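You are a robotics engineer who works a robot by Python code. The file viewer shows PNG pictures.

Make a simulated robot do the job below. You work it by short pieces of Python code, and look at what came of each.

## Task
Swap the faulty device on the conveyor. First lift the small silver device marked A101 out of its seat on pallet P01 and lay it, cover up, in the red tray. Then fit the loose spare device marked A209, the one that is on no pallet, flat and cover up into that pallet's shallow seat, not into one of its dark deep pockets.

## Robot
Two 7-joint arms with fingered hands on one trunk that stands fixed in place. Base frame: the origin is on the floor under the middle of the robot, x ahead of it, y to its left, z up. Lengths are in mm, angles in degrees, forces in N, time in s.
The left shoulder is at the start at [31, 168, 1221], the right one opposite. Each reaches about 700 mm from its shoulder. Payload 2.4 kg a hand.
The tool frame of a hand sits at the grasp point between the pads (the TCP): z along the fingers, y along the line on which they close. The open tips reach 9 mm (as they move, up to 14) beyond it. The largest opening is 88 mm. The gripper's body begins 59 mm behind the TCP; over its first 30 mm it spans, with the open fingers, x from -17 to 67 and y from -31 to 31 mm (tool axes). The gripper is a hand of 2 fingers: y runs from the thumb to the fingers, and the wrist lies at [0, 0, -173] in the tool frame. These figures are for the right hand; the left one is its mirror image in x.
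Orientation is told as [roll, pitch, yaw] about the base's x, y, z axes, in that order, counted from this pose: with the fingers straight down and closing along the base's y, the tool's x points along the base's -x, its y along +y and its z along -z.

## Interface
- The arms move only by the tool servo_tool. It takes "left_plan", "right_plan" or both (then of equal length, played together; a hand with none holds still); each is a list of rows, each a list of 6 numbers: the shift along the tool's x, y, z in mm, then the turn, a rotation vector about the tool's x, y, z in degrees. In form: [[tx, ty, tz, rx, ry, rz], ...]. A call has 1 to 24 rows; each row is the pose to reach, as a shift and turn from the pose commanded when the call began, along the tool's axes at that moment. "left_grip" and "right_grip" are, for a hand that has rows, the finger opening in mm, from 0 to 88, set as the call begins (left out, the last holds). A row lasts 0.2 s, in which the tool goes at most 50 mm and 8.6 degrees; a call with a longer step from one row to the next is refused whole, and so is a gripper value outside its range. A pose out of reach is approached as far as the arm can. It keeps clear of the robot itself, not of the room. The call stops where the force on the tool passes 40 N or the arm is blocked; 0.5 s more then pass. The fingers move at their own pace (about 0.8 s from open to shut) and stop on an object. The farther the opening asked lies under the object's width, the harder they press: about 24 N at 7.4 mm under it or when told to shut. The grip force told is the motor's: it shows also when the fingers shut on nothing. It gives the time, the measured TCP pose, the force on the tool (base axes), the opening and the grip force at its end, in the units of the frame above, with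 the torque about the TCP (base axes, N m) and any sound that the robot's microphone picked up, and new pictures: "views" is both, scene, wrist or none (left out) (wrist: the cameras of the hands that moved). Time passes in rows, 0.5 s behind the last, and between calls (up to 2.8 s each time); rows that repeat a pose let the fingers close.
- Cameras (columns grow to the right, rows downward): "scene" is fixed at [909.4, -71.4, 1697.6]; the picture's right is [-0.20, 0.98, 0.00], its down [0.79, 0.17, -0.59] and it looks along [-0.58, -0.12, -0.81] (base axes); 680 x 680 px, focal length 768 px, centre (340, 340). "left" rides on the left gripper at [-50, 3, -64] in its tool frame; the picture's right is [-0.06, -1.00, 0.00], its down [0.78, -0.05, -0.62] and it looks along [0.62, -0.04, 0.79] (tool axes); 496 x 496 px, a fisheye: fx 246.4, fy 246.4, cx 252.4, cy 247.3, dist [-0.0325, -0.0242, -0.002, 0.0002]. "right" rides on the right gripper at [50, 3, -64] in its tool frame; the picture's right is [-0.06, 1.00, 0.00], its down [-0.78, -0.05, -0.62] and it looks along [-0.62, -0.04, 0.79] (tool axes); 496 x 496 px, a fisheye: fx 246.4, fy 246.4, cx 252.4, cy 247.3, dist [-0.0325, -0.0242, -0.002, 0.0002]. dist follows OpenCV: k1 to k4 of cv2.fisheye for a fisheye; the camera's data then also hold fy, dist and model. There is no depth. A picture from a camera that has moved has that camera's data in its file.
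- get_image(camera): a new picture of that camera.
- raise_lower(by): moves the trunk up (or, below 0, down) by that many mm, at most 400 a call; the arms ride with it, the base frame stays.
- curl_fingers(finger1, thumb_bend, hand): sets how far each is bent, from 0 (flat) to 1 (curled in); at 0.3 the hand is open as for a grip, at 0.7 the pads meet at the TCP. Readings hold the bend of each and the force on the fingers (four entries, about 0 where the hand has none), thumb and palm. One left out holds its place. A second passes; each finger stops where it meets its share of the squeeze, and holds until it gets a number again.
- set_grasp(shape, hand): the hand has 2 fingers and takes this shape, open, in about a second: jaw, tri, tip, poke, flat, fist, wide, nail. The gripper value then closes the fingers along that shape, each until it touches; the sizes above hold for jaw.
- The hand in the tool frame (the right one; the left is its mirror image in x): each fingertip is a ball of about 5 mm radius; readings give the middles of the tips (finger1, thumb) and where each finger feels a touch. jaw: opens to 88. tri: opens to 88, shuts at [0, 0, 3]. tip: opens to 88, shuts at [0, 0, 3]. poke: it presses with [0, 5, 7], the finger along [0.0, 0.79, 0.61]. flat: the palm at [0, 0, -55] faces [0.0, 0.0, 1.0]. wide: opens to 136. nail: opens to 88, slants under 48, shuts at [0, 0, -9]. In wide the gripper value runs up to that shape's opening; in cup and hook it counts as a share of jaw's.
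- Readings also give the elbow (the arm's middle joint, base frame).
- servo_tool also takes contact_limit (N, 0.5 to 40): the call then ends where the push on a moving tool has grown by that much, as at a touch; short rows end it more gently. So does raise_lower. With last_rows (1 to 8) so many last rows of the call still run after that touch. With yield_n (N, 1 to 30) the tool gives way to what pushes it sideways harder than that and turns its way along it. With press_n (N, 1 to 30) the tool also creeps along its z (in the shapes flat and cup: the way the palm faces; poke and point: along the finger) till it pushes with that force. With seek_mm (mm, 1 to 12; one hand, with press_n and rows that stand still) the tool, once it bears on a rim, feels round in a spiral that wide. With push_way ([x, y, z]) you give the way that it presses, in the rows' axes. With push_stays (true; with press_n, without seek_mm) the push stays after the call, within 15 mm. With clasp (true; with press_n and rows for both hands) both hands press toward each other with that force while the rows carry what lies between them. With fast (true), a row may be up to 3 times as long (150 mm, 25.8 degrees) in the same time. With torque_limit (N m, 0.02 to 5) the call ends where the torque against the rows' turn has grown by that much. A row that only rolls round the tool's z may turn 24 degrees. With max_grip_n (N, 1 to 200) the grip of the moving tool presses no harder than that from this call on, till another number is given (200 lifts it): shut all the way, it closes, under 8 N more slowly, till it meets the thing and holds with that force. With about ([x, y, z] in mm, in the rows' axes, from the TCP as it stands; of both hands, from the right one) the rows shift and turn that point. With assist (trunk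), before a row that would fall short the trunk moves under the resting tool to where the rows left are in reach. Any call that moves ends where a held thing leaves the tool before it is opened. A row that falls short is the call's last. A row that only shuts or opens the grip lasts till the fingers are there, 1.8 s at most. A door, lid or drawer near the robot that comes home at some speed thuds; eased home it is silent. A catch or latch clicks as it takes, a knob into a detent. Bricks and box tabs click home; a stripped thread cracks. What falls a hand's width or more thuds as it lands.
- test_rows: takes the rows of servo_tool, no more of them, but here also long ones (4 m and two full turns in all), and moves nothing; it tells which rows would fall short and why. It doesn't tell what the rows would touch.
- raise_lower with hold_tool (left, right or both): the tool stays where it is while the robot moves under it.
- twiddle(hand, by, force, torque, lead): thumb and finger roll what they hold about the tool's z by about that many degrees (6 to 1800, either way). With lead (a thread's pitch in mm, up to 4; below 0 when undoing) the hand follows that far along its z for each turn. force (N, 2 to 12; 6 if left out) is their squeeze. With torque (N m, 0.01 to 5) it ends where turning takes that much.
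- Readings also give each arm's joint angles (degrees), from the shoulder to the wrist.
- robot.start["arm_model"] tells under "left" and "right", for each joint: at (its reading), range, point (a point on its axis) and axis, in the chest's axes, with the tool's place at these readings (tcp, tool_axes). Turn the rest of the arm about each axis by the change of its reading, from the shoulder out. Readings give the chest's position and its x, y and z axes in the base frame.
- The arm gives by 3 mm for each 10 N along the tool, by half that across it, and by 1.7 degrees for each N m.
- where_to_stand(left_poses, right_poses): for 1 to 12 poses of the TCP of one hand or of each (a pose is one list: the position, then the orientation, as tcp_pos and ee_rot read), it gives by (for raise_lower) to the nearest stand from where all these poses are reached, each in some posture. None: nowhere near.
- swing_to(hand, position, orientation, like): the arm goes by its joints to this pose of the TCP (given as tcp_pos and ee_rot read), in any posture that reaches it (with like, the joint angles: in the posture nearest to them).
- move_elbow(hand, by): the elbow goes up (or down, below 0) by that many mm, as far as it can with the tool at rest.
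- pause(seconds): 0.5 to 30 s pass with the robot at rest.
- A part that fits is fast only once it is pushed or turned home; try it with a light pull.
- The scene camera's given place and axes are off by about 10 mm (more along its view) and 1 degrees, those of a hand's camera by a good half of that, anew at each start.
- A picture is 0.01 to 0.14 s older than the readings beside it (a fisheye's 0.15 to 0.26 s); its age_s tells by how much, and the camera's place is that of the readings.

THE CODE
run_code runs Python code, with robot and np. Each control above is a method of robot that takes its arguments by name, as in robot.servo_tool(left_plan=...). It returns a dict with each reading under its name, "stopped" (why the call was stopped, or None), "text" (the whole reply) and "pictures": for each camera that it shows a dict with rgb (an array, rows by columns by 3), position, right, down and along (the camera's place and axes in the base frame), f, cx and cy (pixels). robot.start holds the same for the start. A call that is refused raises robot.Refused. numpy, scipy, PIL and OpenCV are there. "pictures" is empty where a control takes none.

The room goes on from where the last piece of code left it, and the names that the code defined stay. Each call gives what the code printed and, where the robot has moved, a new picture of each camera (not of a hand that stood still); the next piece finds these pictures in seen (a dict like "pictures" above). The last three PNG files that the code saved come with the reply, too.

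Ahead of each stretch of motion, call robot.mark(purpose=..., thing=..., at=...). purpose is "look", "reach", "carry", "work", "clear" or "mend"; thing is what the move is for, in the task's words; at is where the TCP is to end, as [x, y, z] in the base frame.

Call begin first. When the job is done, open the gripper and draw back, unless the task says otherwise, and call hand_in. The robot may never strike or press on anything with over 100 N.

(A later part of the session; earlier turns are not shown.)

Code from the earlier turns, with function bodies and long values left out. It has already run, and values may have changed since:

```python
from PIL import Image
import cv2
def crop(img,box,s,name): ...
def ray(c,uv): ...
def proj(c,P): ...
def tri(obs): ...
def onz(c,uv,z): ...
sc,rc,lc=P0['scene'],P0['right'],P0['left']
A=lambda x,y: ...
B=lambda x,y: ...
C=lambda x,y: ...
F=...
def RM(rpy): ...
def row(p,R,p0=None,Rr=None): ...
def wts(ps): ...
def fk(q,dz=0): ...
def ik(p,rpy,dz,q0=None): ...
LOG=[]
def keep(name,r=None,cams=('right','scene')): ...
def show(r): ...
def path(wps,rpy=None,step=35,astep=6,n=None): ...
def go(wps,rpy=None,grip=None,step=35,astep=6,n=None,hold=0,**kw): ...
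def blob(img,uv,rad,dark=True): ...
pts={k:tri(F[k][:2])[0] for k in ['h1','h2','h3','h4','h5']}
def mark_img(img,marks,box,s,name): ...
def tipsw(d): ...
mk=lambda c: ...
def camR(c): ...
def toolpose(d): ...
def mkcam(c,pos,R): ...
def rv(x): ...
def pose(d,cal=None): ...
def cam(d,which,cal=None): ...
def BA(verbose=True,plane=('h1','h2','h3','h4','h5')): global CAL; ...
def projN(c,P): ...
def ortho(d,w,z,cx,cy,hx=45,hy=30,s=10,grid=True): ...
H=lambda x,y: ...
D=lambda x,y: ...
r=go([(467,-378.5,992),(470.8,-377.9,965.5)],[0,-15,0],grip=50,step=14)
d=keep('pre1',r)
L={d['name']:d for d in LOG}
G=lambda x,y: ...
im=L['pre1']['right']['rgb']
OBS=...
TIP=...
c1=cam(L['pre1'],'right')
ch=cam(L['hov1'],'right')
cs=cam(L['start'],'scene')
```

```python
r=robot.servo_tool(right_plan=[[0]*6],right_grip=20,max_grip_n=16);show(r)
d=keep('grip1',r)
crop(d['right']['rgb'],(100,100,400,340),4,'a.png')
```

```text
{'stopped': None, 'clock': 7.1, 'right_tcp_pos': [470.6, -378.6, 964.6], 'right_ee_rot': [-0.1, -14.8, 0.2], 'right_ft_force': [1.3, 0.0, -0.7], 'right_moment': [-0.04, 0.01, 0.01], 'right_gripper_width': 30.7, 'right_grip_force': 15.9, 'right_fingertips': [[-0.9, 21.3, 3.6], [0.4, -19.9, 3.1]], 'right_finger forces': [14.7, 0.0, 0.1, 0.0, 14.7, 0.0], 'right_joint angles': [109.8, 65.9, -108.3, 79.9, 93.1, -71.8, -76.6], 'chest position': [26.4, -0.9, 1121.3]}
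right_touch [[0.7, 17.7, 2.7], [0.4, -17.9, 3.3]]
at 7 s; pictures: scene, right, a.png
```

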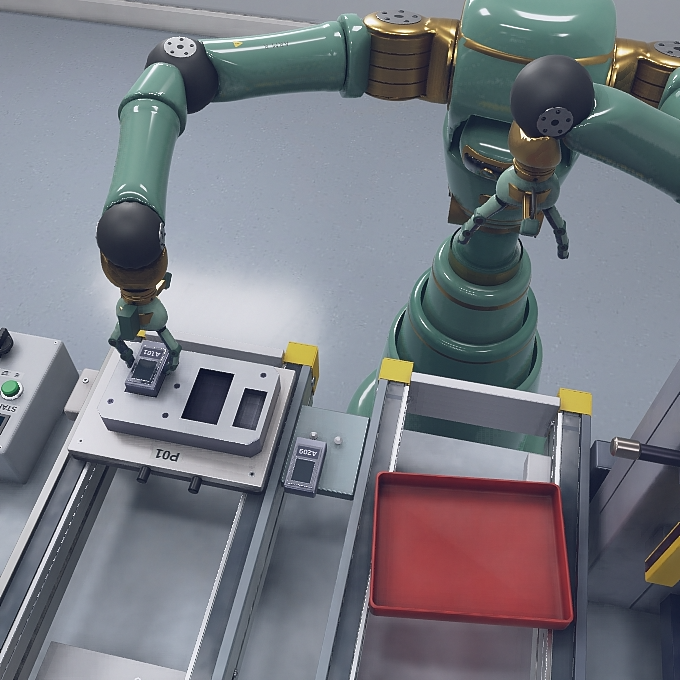

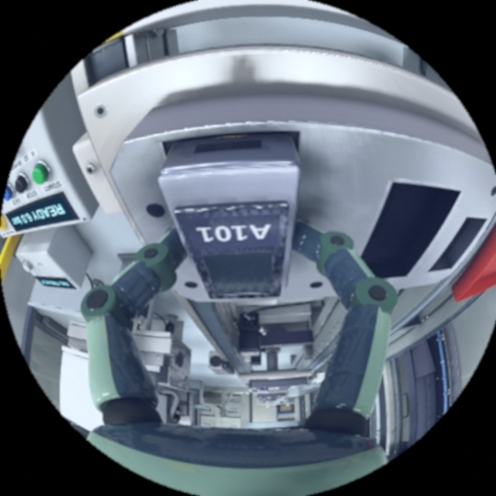

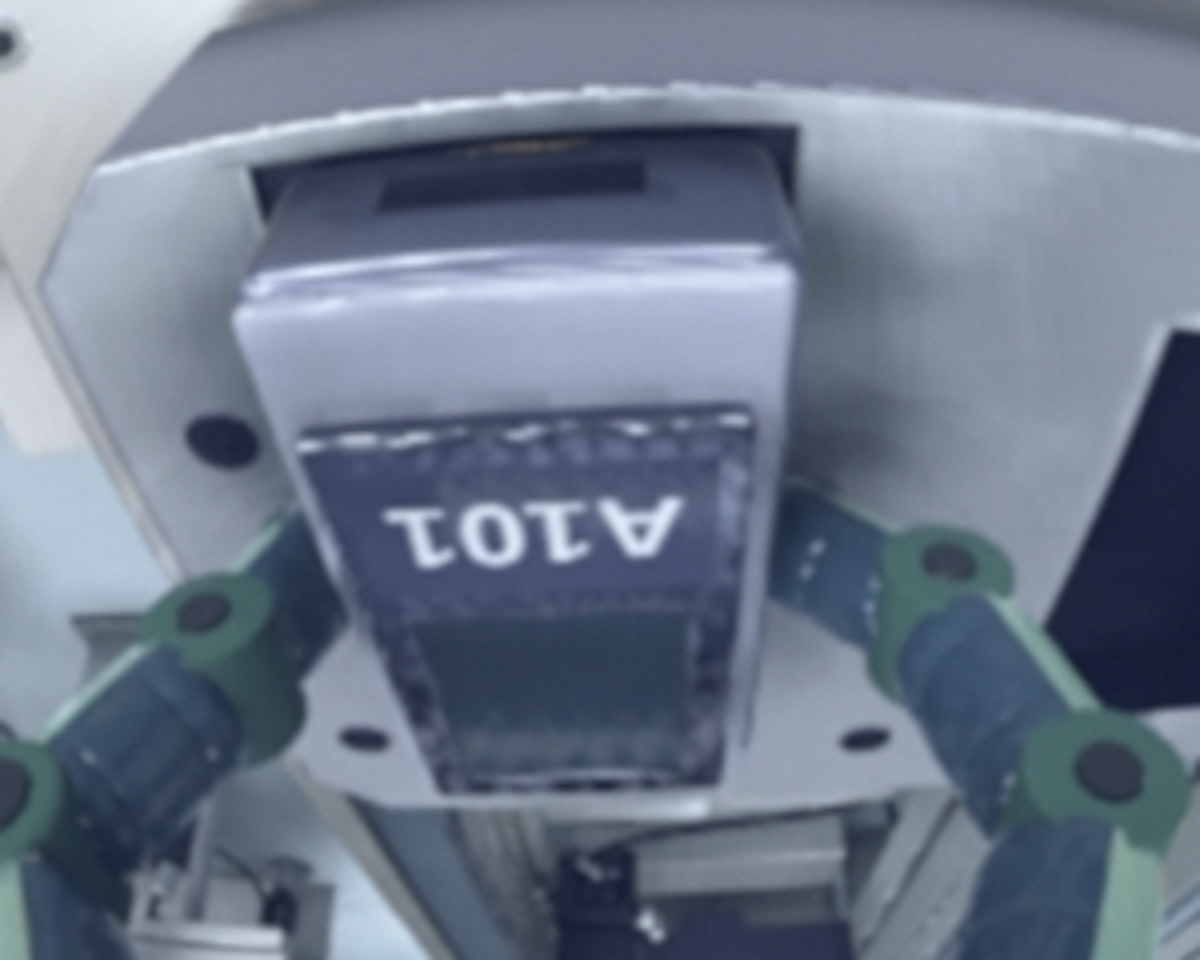

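```python
robot.mark(purpose='carry',thing='device A101',at=[470.8,-377.9,1012])
r=go([(470.8,-377.9,1012)],step=12)
d=keep('lift1',r)
crop(d['right']['rgb'],(100,60,400,340),4,'a.png')
crop(d['scene']['rgb'],(90,290,210,420),8,'b.png')
im=Image.new('RGB',(1400,700))
im.paste(Image.fromarray(L['low']['right']['rgb']).crop((380,210,480,310)).resize((700,700),Image.BICUBIC),(0,0))
im.paste(Image.fromarray(L['start']['right']['rgb']).crop((370,185,470,285)).resize((700,700),Image.BICUBIC),(700,0));im.save('c.png')
```

```text
{'stopped': None, 'clock': 8.8, 'right_tcp_pos': [470.0, -376.5, 1011.8], 'right_ee_rot': [-0.1, -14.9, 0.2], 'right_ft_force': [0.2, -0.5, -0.1], 'right_moment': [0.03, -0.02, -0.01], 'right_gripper_width': 31.0, 'right_grip_force': 16.5, 'right_fingertips': [[-0.9, 21.3, 3.6], [0.4, -19.9, 3.1]], 'right_finger forces': [15.6, 0.0, 0.0, 0.0, 15.8, 0.0], 'right_joint angles': [117.0, 65.3, -108.6, 79.1, 95.1, -78.5, -77.4], 'chest position': [26.4, -0.9, 1121.1]}
right_touch [[0.2, 19.1, 2.8], [0.1, -17.4, 3.3]]
at 9 s; pictures: scene, right, a.png, b.png, c.png
```

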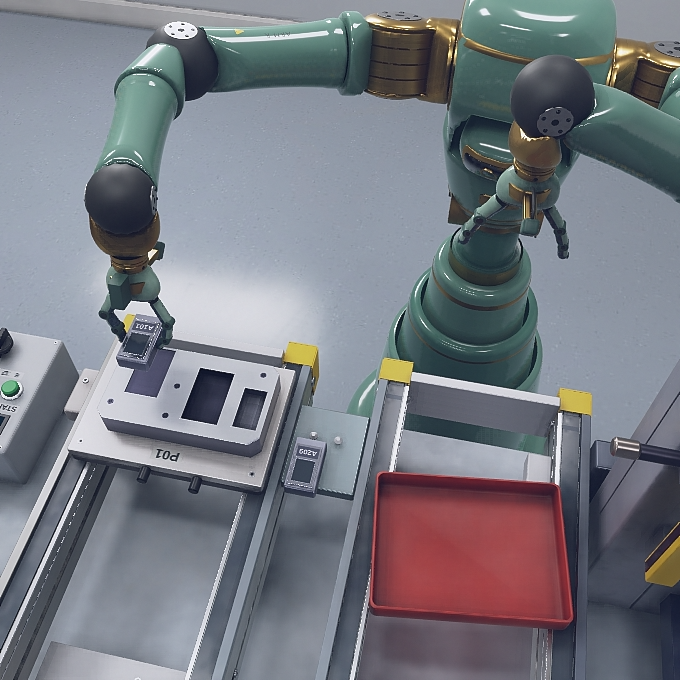

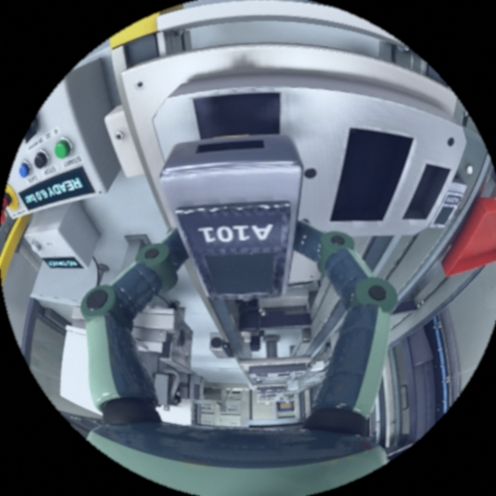

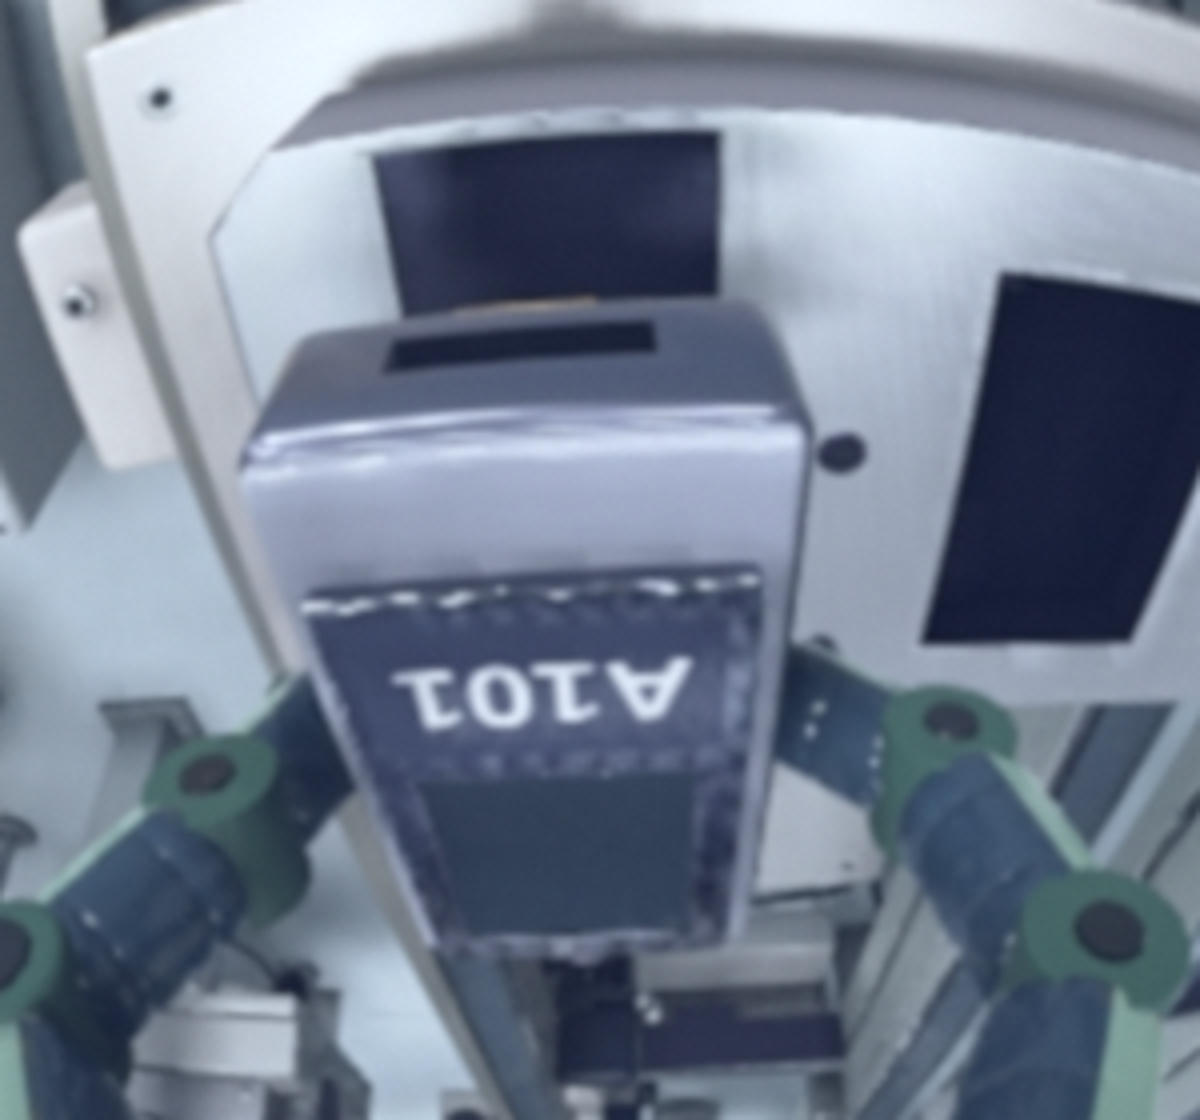

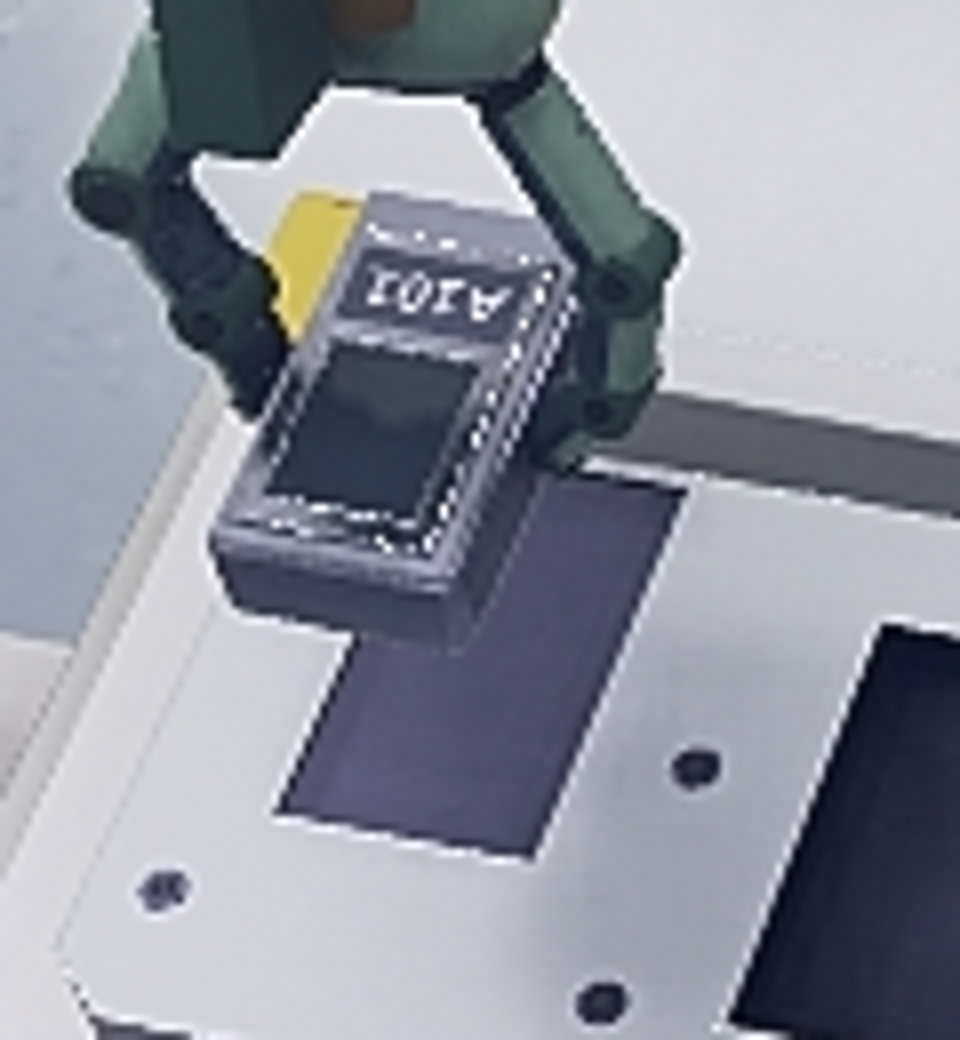

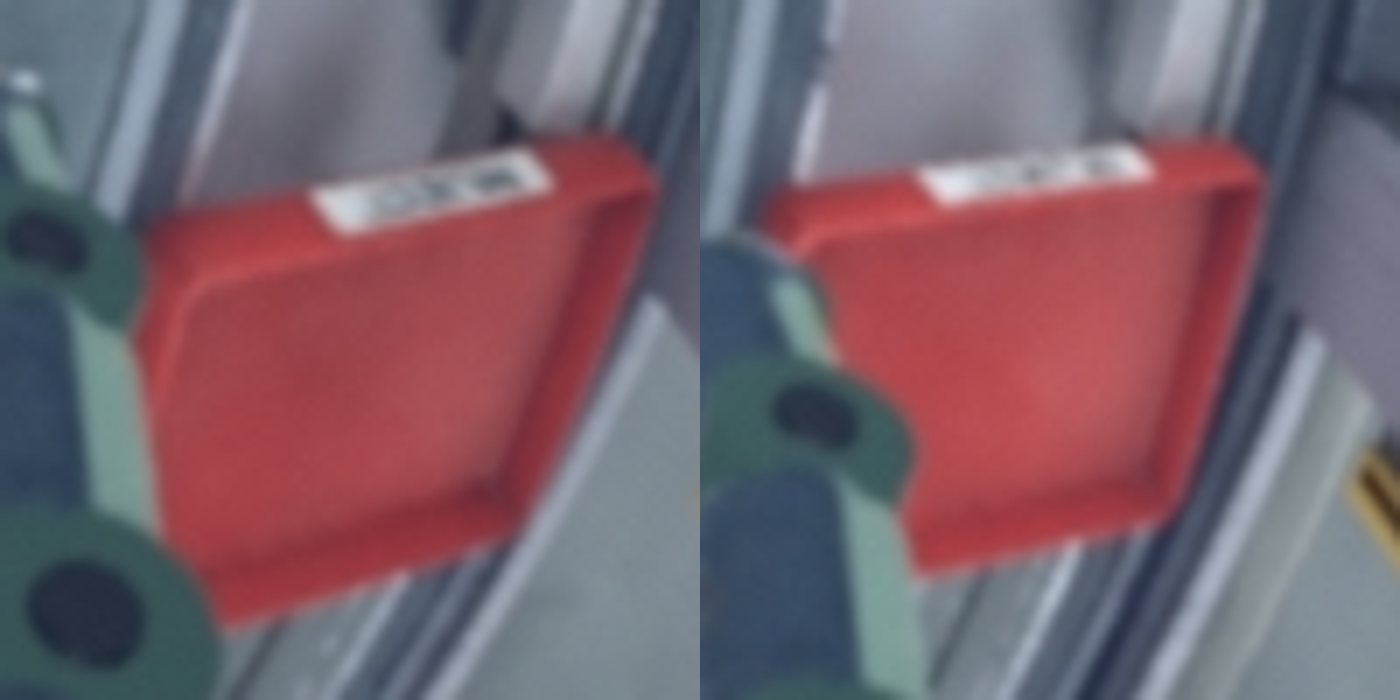

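```python
L={d['name']:d for d in LOG}
cl=cam(L['low'],'right');c0=cam(L['start'],'right');cs=cam(L['start'],'scene')
T=lambda x,y:(340+x/4-.5,440+y/4-.5)
lw=lambda x,y:(380+x/7-.5,210+y/7-.5); s0=lambda x,y:(370+(x-700)/7-.5,185+y/7-.5)
print('rim near right',tri([(cs,T(153,135)),(cl,lw(195,290)),(c0,s0(812,243))]))
print('rim near left',tri([(cs,T(874,180)),(cl,lw(650,178)),(c0,s0(1260,178))]))
print('rim far left',tri([(cs,T(925,718)),(cl,lw(518,525)),(c0,s0(1178,510))]))
print('floor far left',tri([(cl,lw(492,490)),(c0,s0(1155,482))]))
for z in (925,930,935):
    print(z,[onz(cs,T(*u),z) for u in [(153,135),(874,180),(925,718),(125,662)]])
for z in (895,900,905,910): print('floor corner',z,onz(cs,T(845,228),z),onz(cs,T(160,180),z),'outer bottom',onz(cs,T(900,757),z),onz(cs,T(128,698),z))
for tgt in [(575,-35),(572,-45)]:
    t=robot.test_rows(right_plan=[row(p,RM([0,-15,8])) for p in [(510,-220,1015),(tgt[0]-5,tgt[1]-10,985),(*tgt,915)]]);print(t['text'])
```

```text
rim near right (array([535.2, -95.8, 928.7]), [1.3, 0.2, 1.5])
rim near left (array([509.2,  96.6, 925.3]), [1.6, 1.3, 0.6])
rim far left (array([651. , 115.8, 927.1]), [0.8, 2.2, 3.0])
floor far left (array([665.6, 133.4, 895.8]), [2.7, 2.7])
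925 [array([534.1, -97.1, 925. ]), array([507.6,  97.8, 925. ]), array([650.7, 115.6, 925. ]), array([677.2, -78.8, 925. ])]
930 [array([536.6, -96.9, 930. ]), array([510.2,  96.8, 930. ]), array([652.5, 114.5, 930. ]), array([678.7, -78.6, 930. ])]
935 [array([539.1, -96.6, 935. ]), array([512.9,  95.8, 935. ]), array([654.2, 113.3, 935. ]), array([680.3, -78.5, 935. ])]
floor corner 895 [508.1  96.5 895. ] [532.6 -94.2 895. ] outer bottom [651.4 116.5 895. ] [676.6 -77.1 895. ]
floor corner 900 [510.6  95.6 900. ] [535. -94. 900.] outer bottom [653.  115.4 900. ] [678.1 -77.  900. ]
floor corner 905 [513.2  94.6 905. ] [537.4 -93.8 905. ] outer bottom [654.7 114.3 905. ] [679.6 -76.9 905. ]
floor corner 910 [515.8  93.6 910. ] [539.8 -93.5 910. ] outer bottom [656.4 113.2 910. ] [681.1 -76.8 910. ]
every row is in reach
right fingertips at the last pose, as now bent (base frame): [[572.0, -14.0, 911.0], [577.0, -54.0, 911.0]]
every row is in reach
right fingertips at the last pose, as now bent (base frame): [[569.0, -24.0, 911.0], [574.0, -64.0, 911.0]]
at 9 s; pictures: scene
```

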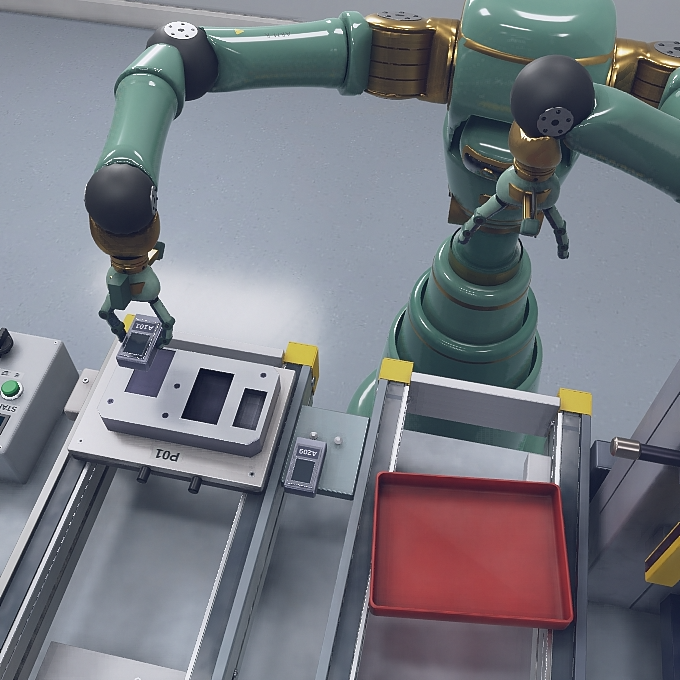

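```python
wp=[(522,-220,1015),(570,-60,990),(578,-30,938)]
rows,_,_=path(wp,[0,-15,8],step=36)
t=robot.test_rows(right_plan=rows);print(len(rows),t['text'])
if 'every row' in t['text']:
    robot.mark(purpose='carry',thing='device A101 to the red tray',at=[578,-30,917])
    r=go(wp,[0,-15,8],step=36)
    d=keep('tray1',r)
    crop(d['scene']['rgb'],(340,420,620,660),4,'b.png')
```

```text
15 every row is in reach
right fingertips at the last pose, as now bent (base frame): [[575.0, -9.0, 934.0], [580.0, -49.0, 934.0]]
{'stopped': 'stopped in row 6 (right hand): the held thing left the tool; the commanded pose is now the measured one', 'clock': 10.3, 'right_tcp_pos': [500.5, -286.8, 1015.9], 'right_ee_rot': [0.2, -15.2, 1.9], 'right_ft_force': [0.5, 0.6, -0.1], 'right_moment': [0.02, 0.05, 0.01], 'right_gripper_width': 19.5, 'right_grip_force': 0.0, 'right_fingertips': [[-0.4, 14.4, 3.1], [-0.2, -14.5, 3.2]], 'right_finger forces': [0.0, 0.1, 0.0, 0.0, 0.1, 0.0], 'right_joint angles': [116.5, 53.6, -108.6, 81.0, 96.4, -76.9, -65.9], 'chest position': [26.6, -2.2, 1118.2]}
at 10 s; pictures: scene, right, b.png
```

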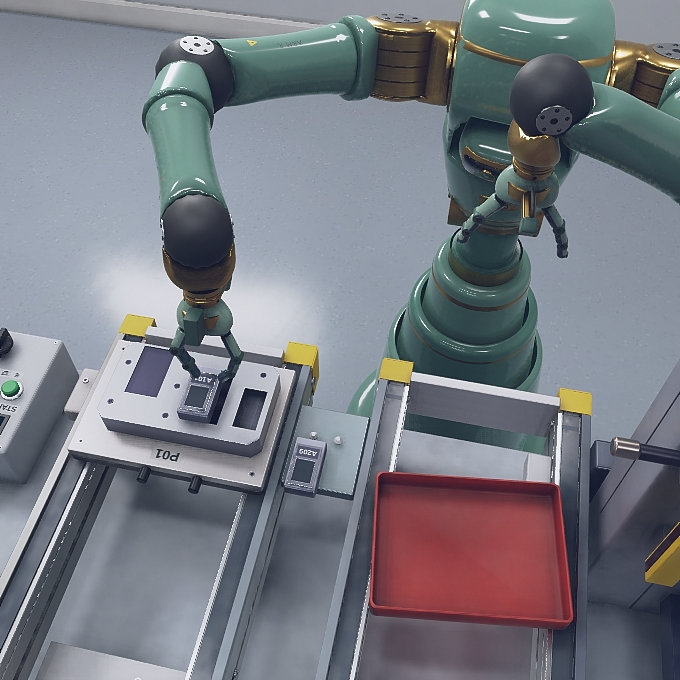

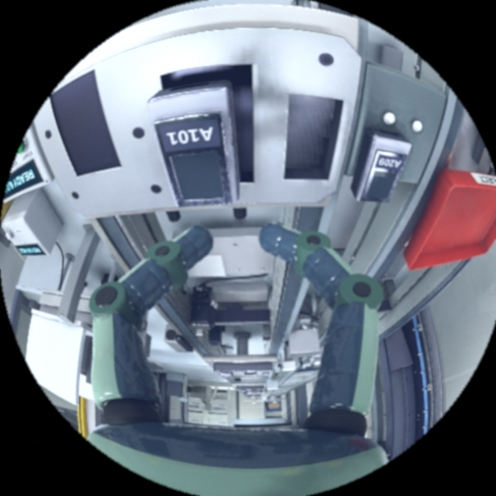

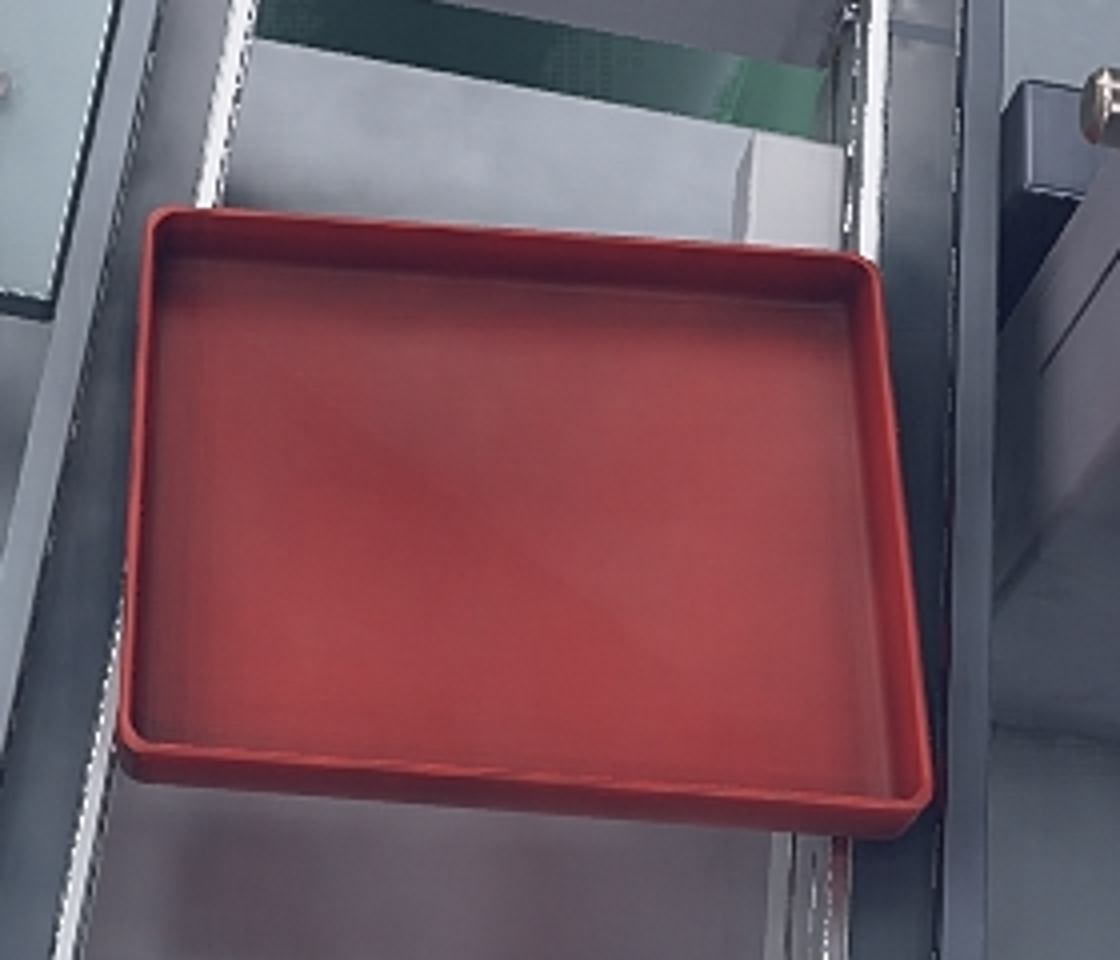

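```python
print(r['text'])
d=LOG[-1];d['name']='drop'
d2=keep('drop2',r)
print(np.abs(d2['scene']['rgb'].astype(int)-d['scene']['rgb'])[360:430,170:230].mean())
crop(d2['right']['rgb'],(110,40,360,230),5,'a.png')
crop(d2['scene']['rgb'],(150,340,260,450),9,'b.png')
Image.fromarray(np.hstack([ortho(d2,'right',952.7,490,-310,hx=60,hy=45,s=8),ortho(d2,'scene',952.7,490,-310,hx=60,hy=45,s=8)])).save('c.png')
```

```text
clock: 10.3
left_tcp_pos: [357.4, 1.4, 1130.6]
left_ee_rot: [0.2, 0.1, 0.0]
left_ft_force: [0.6, 0.0, 0.0]
left_moment: [0.01, 0.02, -0.03]
left_gripper_width: 87.8
left_grip_force: 0.2
left_shape: jaw
left_bend: [0.3, 0.3]
left_finger forces: [0.1, 0.0, 0.0, 0.1, 0.0, 0.1]
left_fingertips: [[0.0, 49.2, 2.9], [0.2, -50.3, 3.3]]
left_joint angles: [109.0, 16.5, -67.3, 92.6, -74.0, 115.3, -7.7]
left_elbow: [298.4, 219.7, 1191.0]
right_tcp_pos: [500.5, -286.8, 1015.9]
right_ee_rot: [0.2, -15.2, 1.9]
right_ft_force: [0.5, 0.6, -0.1]
right_moment: [0.02, 0.05, 0.01]
right_gripper_width: 19.5
right_grip_force: 0.0
right_shape: jaw
right_bend: [0.62, 0.61]
right_finger forces: [0.0, 0.1, 0.0, 0.0, 0.1, 0.0]
right_fingertips: [[-0.4, 14.4, 3.1], [-0.2, -14.5, 3.2]]
right_joint angles: [116.5, 53.6, -108.6, 81.0, 96.4, -76.9, -65.9]
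right_elbow: [213.2, -370.1, 1175.6]
right joints allow a turn about the tool's z of: [240.0, -100.0]
trunk travel left (down, up): [-350.0, 500.0]
chest position: [26.6, -2.2, 1118.2]
chest axes: [[0.9958, 0.0001, -0.0914], [0.0, 1.0, 0.0015], [0.0914, -0.0015, 0.9958]]
stopped in row 6 (right hand): the held thing left the tool; the commanded pose is now the measured one
0.7956349206349206
at 10 s; pictures: a.png, b.png, c.png
```

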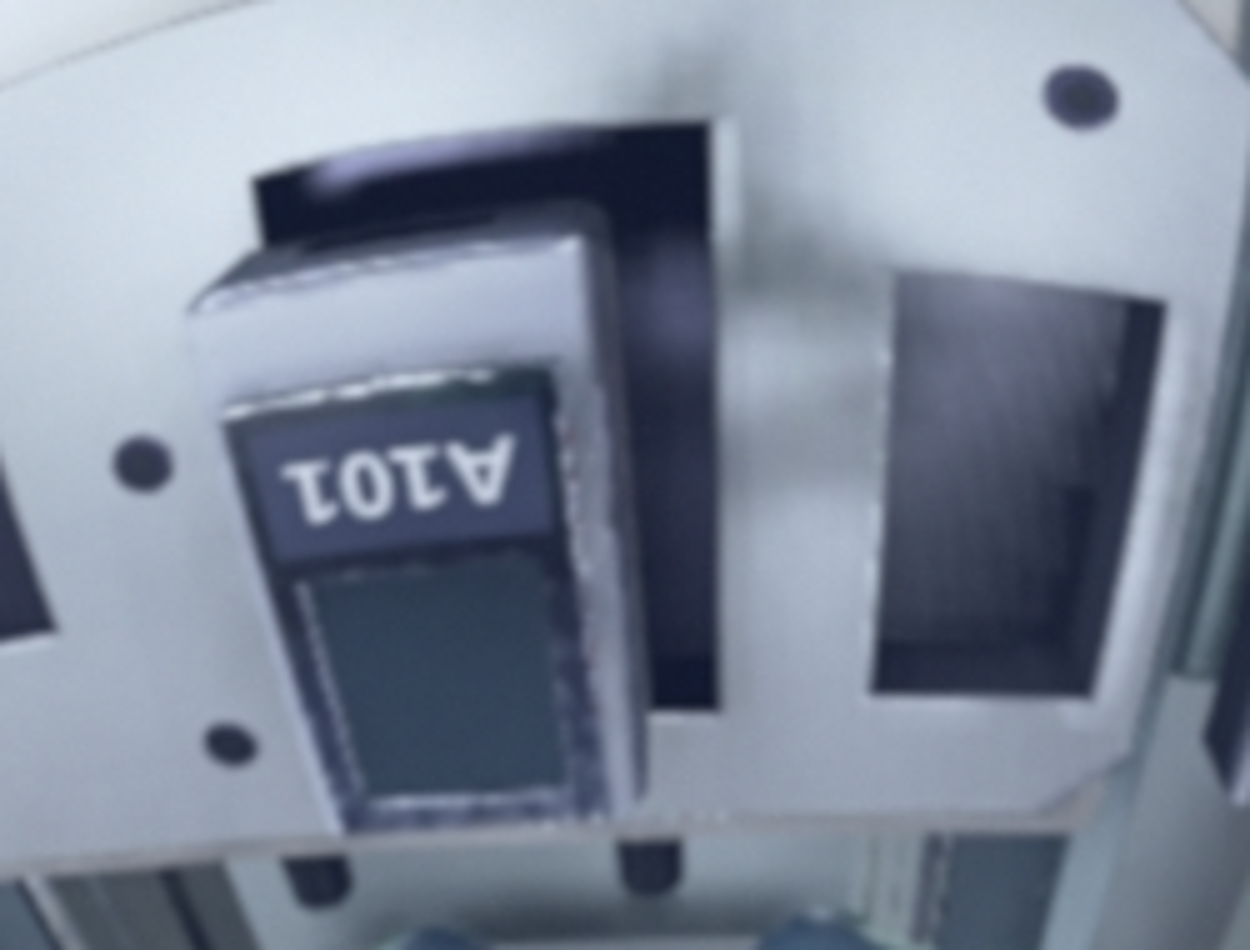

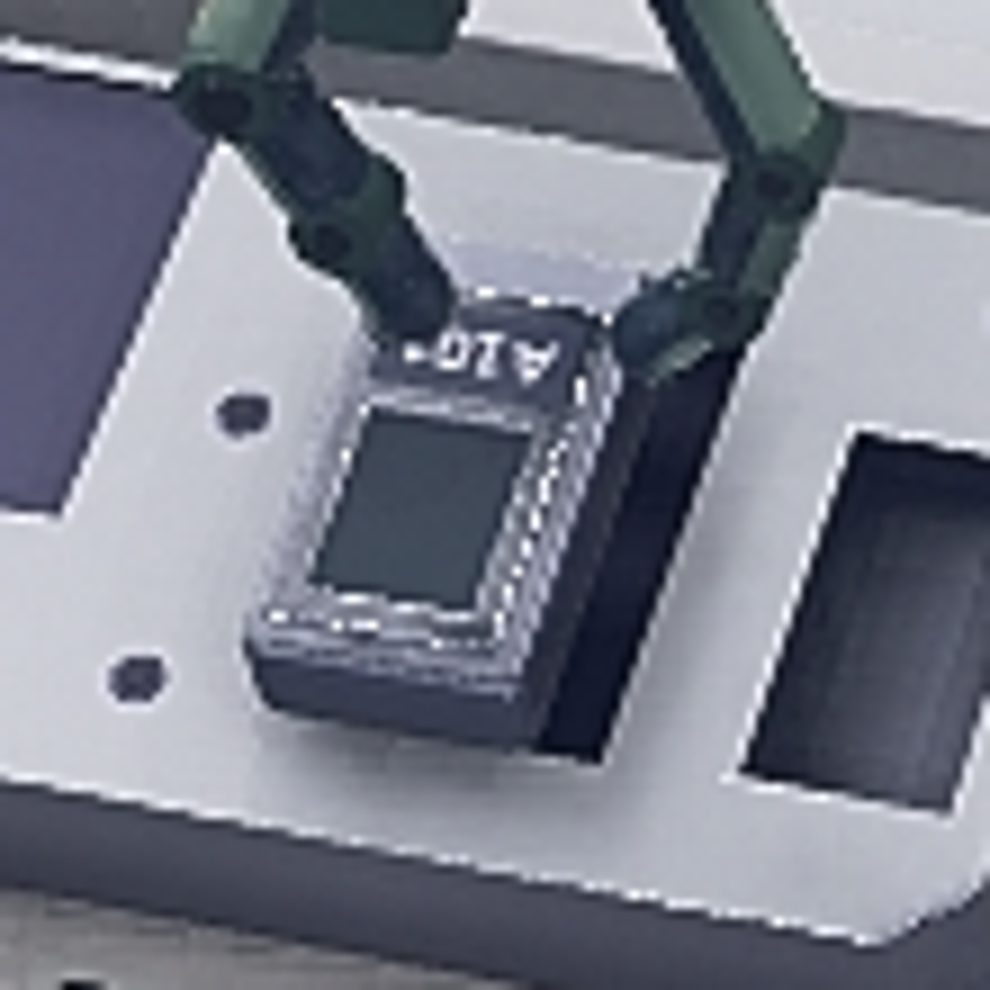

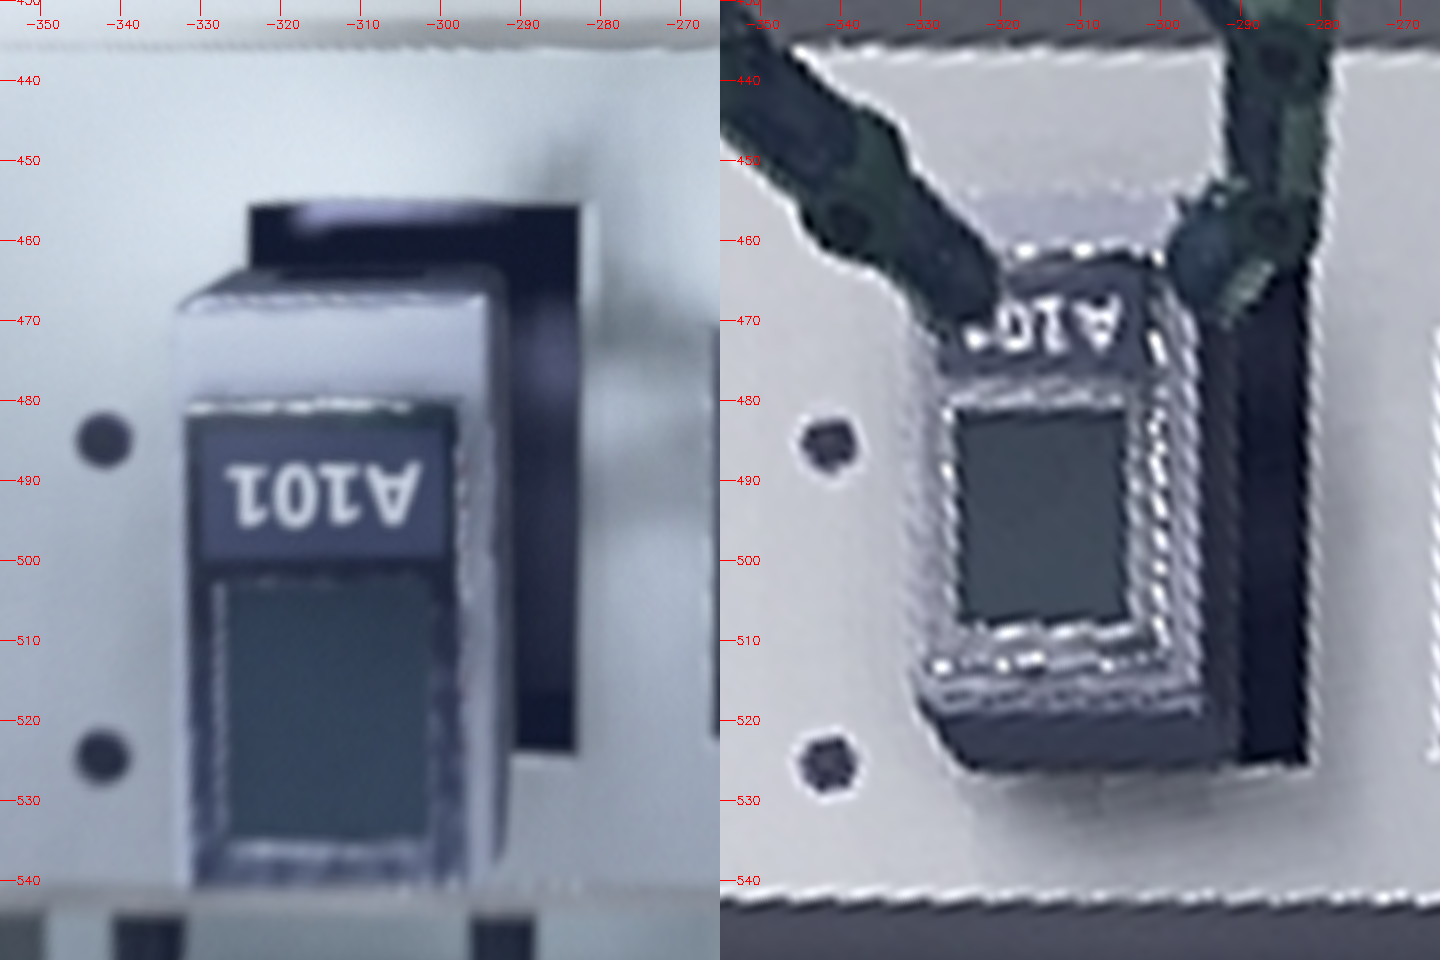

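```python
L={d['name']:d for d in LOG}
d=L['drop2'];im=d['right']['rgb']
W=lambda x,y:(110+x/5-.5,40+y/5-.5); Sx=lambda x,y:(150+x/9-.5,340+y/9-.5)
for k,uv,rad in [('h3',W(143,464),8),('h4',W(230,745),7),('h5',W(1080,97),10),('h1',(48,134),5),('h2',(75.5,195.5),5)]:
    b=blob(im,uv,rad);print(k,b.round(1),proj(cam(d,'right'),pts[k]).round(1),'scene now',blob(d['scene']['rgb'],F[k][0][1],5).round(1));OBS.append(('drop2','right',k,b,.4))
im=L['lift1']['right']['rgb'];G2=lambda x,y:(100+x/4-.5,60+y/4-.5)
OBS+=[('lift1','right','h3',blob(im,G2(842,453),7),.5),('lift1','right','h5',blob(im,(450,142),6),.5),('lift1','right','s_nr',np.array(G2(722,130)),.7),('lift1','right','s_nl',np.array(G2(371,155)),.7)]
for k,uvr,uv0 in [('bolt1',(389,118),None),('bolt2',(418,126),None)]:
    OBS+=[('drop2','right',k,blob(d['right']['rgb'],uvr,8,False),1),('start','right',k,blob(rc['rgb'],F[k][1][1],4.5,False),.7),('start','scene',k,np.array(F[k][0][1])+[0,.5],1)]
BA(plane=('h1','h2','h3','h4','h5','s_nr','s_nl'))
cr=cam(d,'right');cs=cam(d,'scene')
for nm,a,b in [('disp nl',W(312,585),Sx(370,407)),('disp nr',W(540,560),Sx(532,430)),('disp fr',W(558,785),Sx(472,606)),('disp fl',W(368,796),Sx(307,580)),('A',W(515,436),Sx(561,344))]:
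    print(nm,tri([(cr,a),(cs,b)]))
Image.fromarray(np.hstack([ortho(d,'right',973,495,-308,hx=45,hy=30),ortho(d,'scene',973,495,-308)])).save('a.png')
Image.fromarray(np.hstack([ortho(L['hov1'],'right',971,472,-378),ortho(L['start'],'scene',971,472,-378)])).save('b.png')
```

```text
h3 [138.1 132.6] [139.4 133.2] scene now [176.7 385.5]
h4 [155.7 188.6] [157.2 189.7] scene now [164.9 415. ]
h5 [325.8  59. ] [329.6  60.2] scene now [262.9 374.7]
h1 [ 47.8 134. ] [ 47.8 134.2] scene now [127.9 361.6]
h2 [ 74.9 194.9] [ 75.4 195.8] scene now [110.  400.8]
tip hov1 right 1 [ 0.8 -0.8]
tip hov1 right 0 [ 0.9 -1.8]
tip start right 1 [0.3 1.5]
tip start right 0 [ 0.1 -0.2]
tip start scene 1 [-0.1 -0.4]
tip start scene 0 [0.4 0.2]
tip low scene 1 [-0.3 -0. ]
tip low scene 0 [0.2 0.4]
tip hov1 scene 1 [-0.2  0.6]
tip hov1 scene 0 [0.1 1. ]
tip pre1 right 1 [-1.9  2. ]
tip pre1 right 0 [-0.5 -0.4]
tip pre1 scene 1 [ 0.4 -0.9]
tip pre1 scene 0 [-0.  -0.7]
cost 19.546742909150744 m [-2.88  4.54 -0.02  0.    0.53 -0.33] [0.35 0.34 0.4  0.12 0.12 0.16] s [ 6.67 12.45 -3.99 -0.12  0.04 -0.04]
drop2 [ 0.2   0.74  0.44  0.02 -0.01 -0.01] [ 500.6 -288.1 1016. ]
hov1 [ 0.66 -0.44 -0.54 -0.07 -0.03 -0.  ] [ 455.9 -386.3 1028.5]
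lift1 [-0.42 -0.19  0.4   0.02  0.02  0.03] [ 469.7 -377.7 1011.6]
low [-0.41 -0.19 -0.42 -0.02  0.08 -0.04] [ 352.  -349.  1134.5]
pre1 [-0.32 -0.23  0.12 -0.    0.01 -0.01] [ 471.3 -377.5  965.1]
start [ 0.28  0.27  0.01  0.08 -0.05  0.02] [ 352.  -349.7 1233.1]
bolt1 [ 492.3 -180.4  907.5] [1.  1.  1.5]
bolt2 [ 492.8 -151.4  907.5] [1.1 1.1 1.4]
h1 [ 465.4 -408.5  952.3] [0.5 0.4 0.5]
h2 [ 520.3 -408.9  952.4] [0.6 0.5 0.5]
h3 [ 485.5 -341.6  952.4] [0.5 0.4 0.5]
h4 [ 525.5 -341.8  952.4] [0.5 0.4 0.5]
h5 [ 450.8 -248.6  952.4] [0.6 0.5 0.5]
s_nl [ 438.4 -397.6  952.4] [0.5 0.4 0.5]
s_nr [ 438.7 -358.5  952.4] [0.5 0.4 0.5]
disp nl (array([ 492.7, -318.9,  971.8]), [0.3, 0.3])
disp nr (array([ 492.1, -297.9,  972.3]), [0.4, 0.4])
disp fr (array([ 518. , -298.2,  972.5]), [0.4, 0.4])
disp fl (array([ 518.4, -318.6,  972.2]), [0.1, 0.1])
A (array([ 479.4, -298.3,  972.8]), [0.1, 0.1])
at 10 s; pictures: a.png, b.png
```

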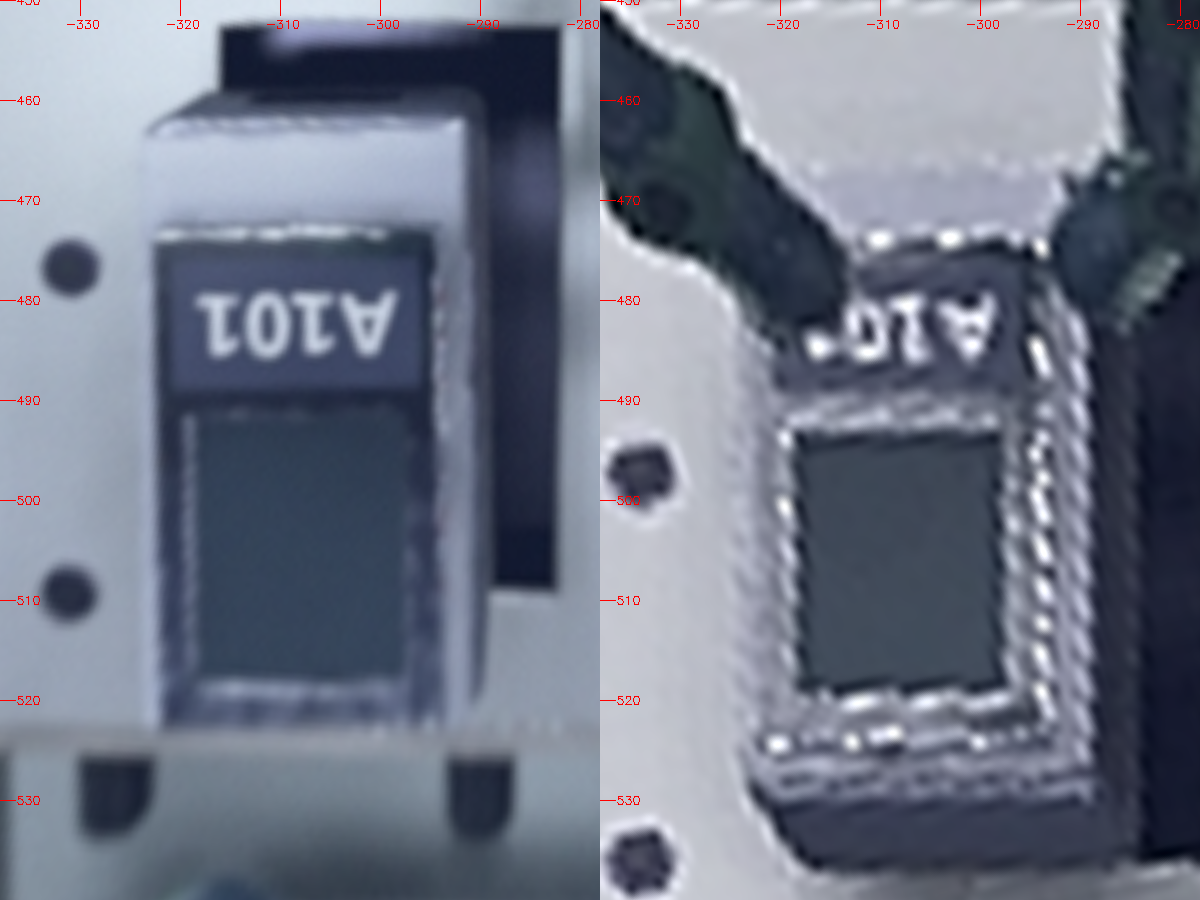

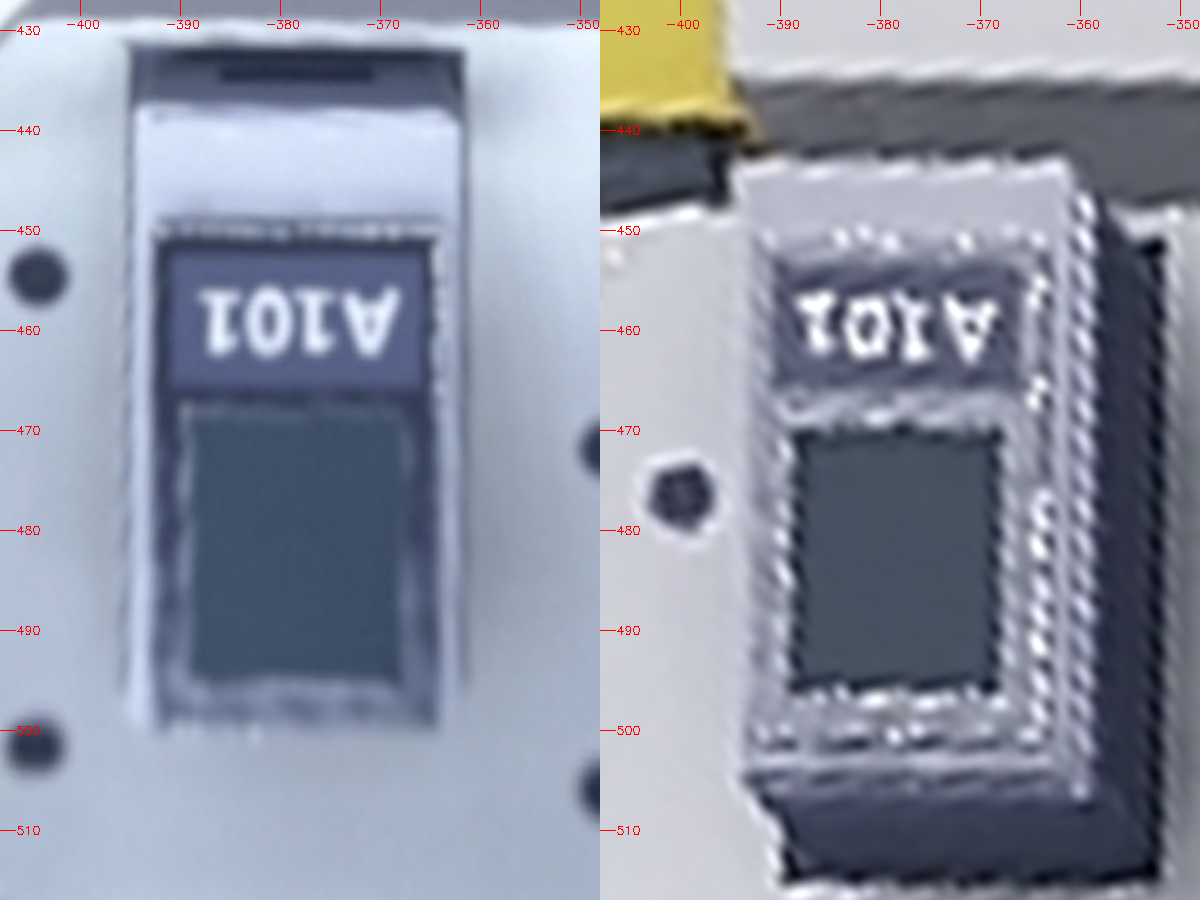

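```python
robot.mark(purpose='mend',thing='device A101',at=[494,-310,963.5])
r=go([(495.5,-306,1002),(494.2,-310,985),(494,-310,963.5)],[0,-15,0.8],grip=52,step=11)
d=keep('pre2',r)
print(pose(d)[0],d['rpy'])
crop(d['right']['rgb'],(100,100,400,340),4,'a.png')
crop(d['scene']['rgb'],(150,340,260,450),9,'b.png')
```

```text
{'stopped': None, 'clock': 12.2, 'right_tcp_pos': [494.1, -310.9, 964.1], 'right_ee_rot': [-0.4, -15.0, 1.1], 'right_ft_force': [0.4, 0.4, -0.6], 'right_moment': [0.0, 0.02, -0.07], 'right_gripper_width': 51.0, 'right_grip_force': 0.0, 'right_fingertips': [[-0.5, 31.1, 2.3], [0.3, -32.5, 3.2]], 'right_finger forces': [0.0, 0.0, 0.0, 0.0, 0.0, 0.0], 'right_joint angles': [110.4, 57.6, -109.5, 82.6, 92.6, -70.8, -66.4], 'chest position': [27.0, -1.9, 1118.2]}
[ 494.35218594 -310.91332398  963.75252906] [ -0.4 -15.    1.1]
at 12 s; pictures: scene, right, a.png, b.png
```

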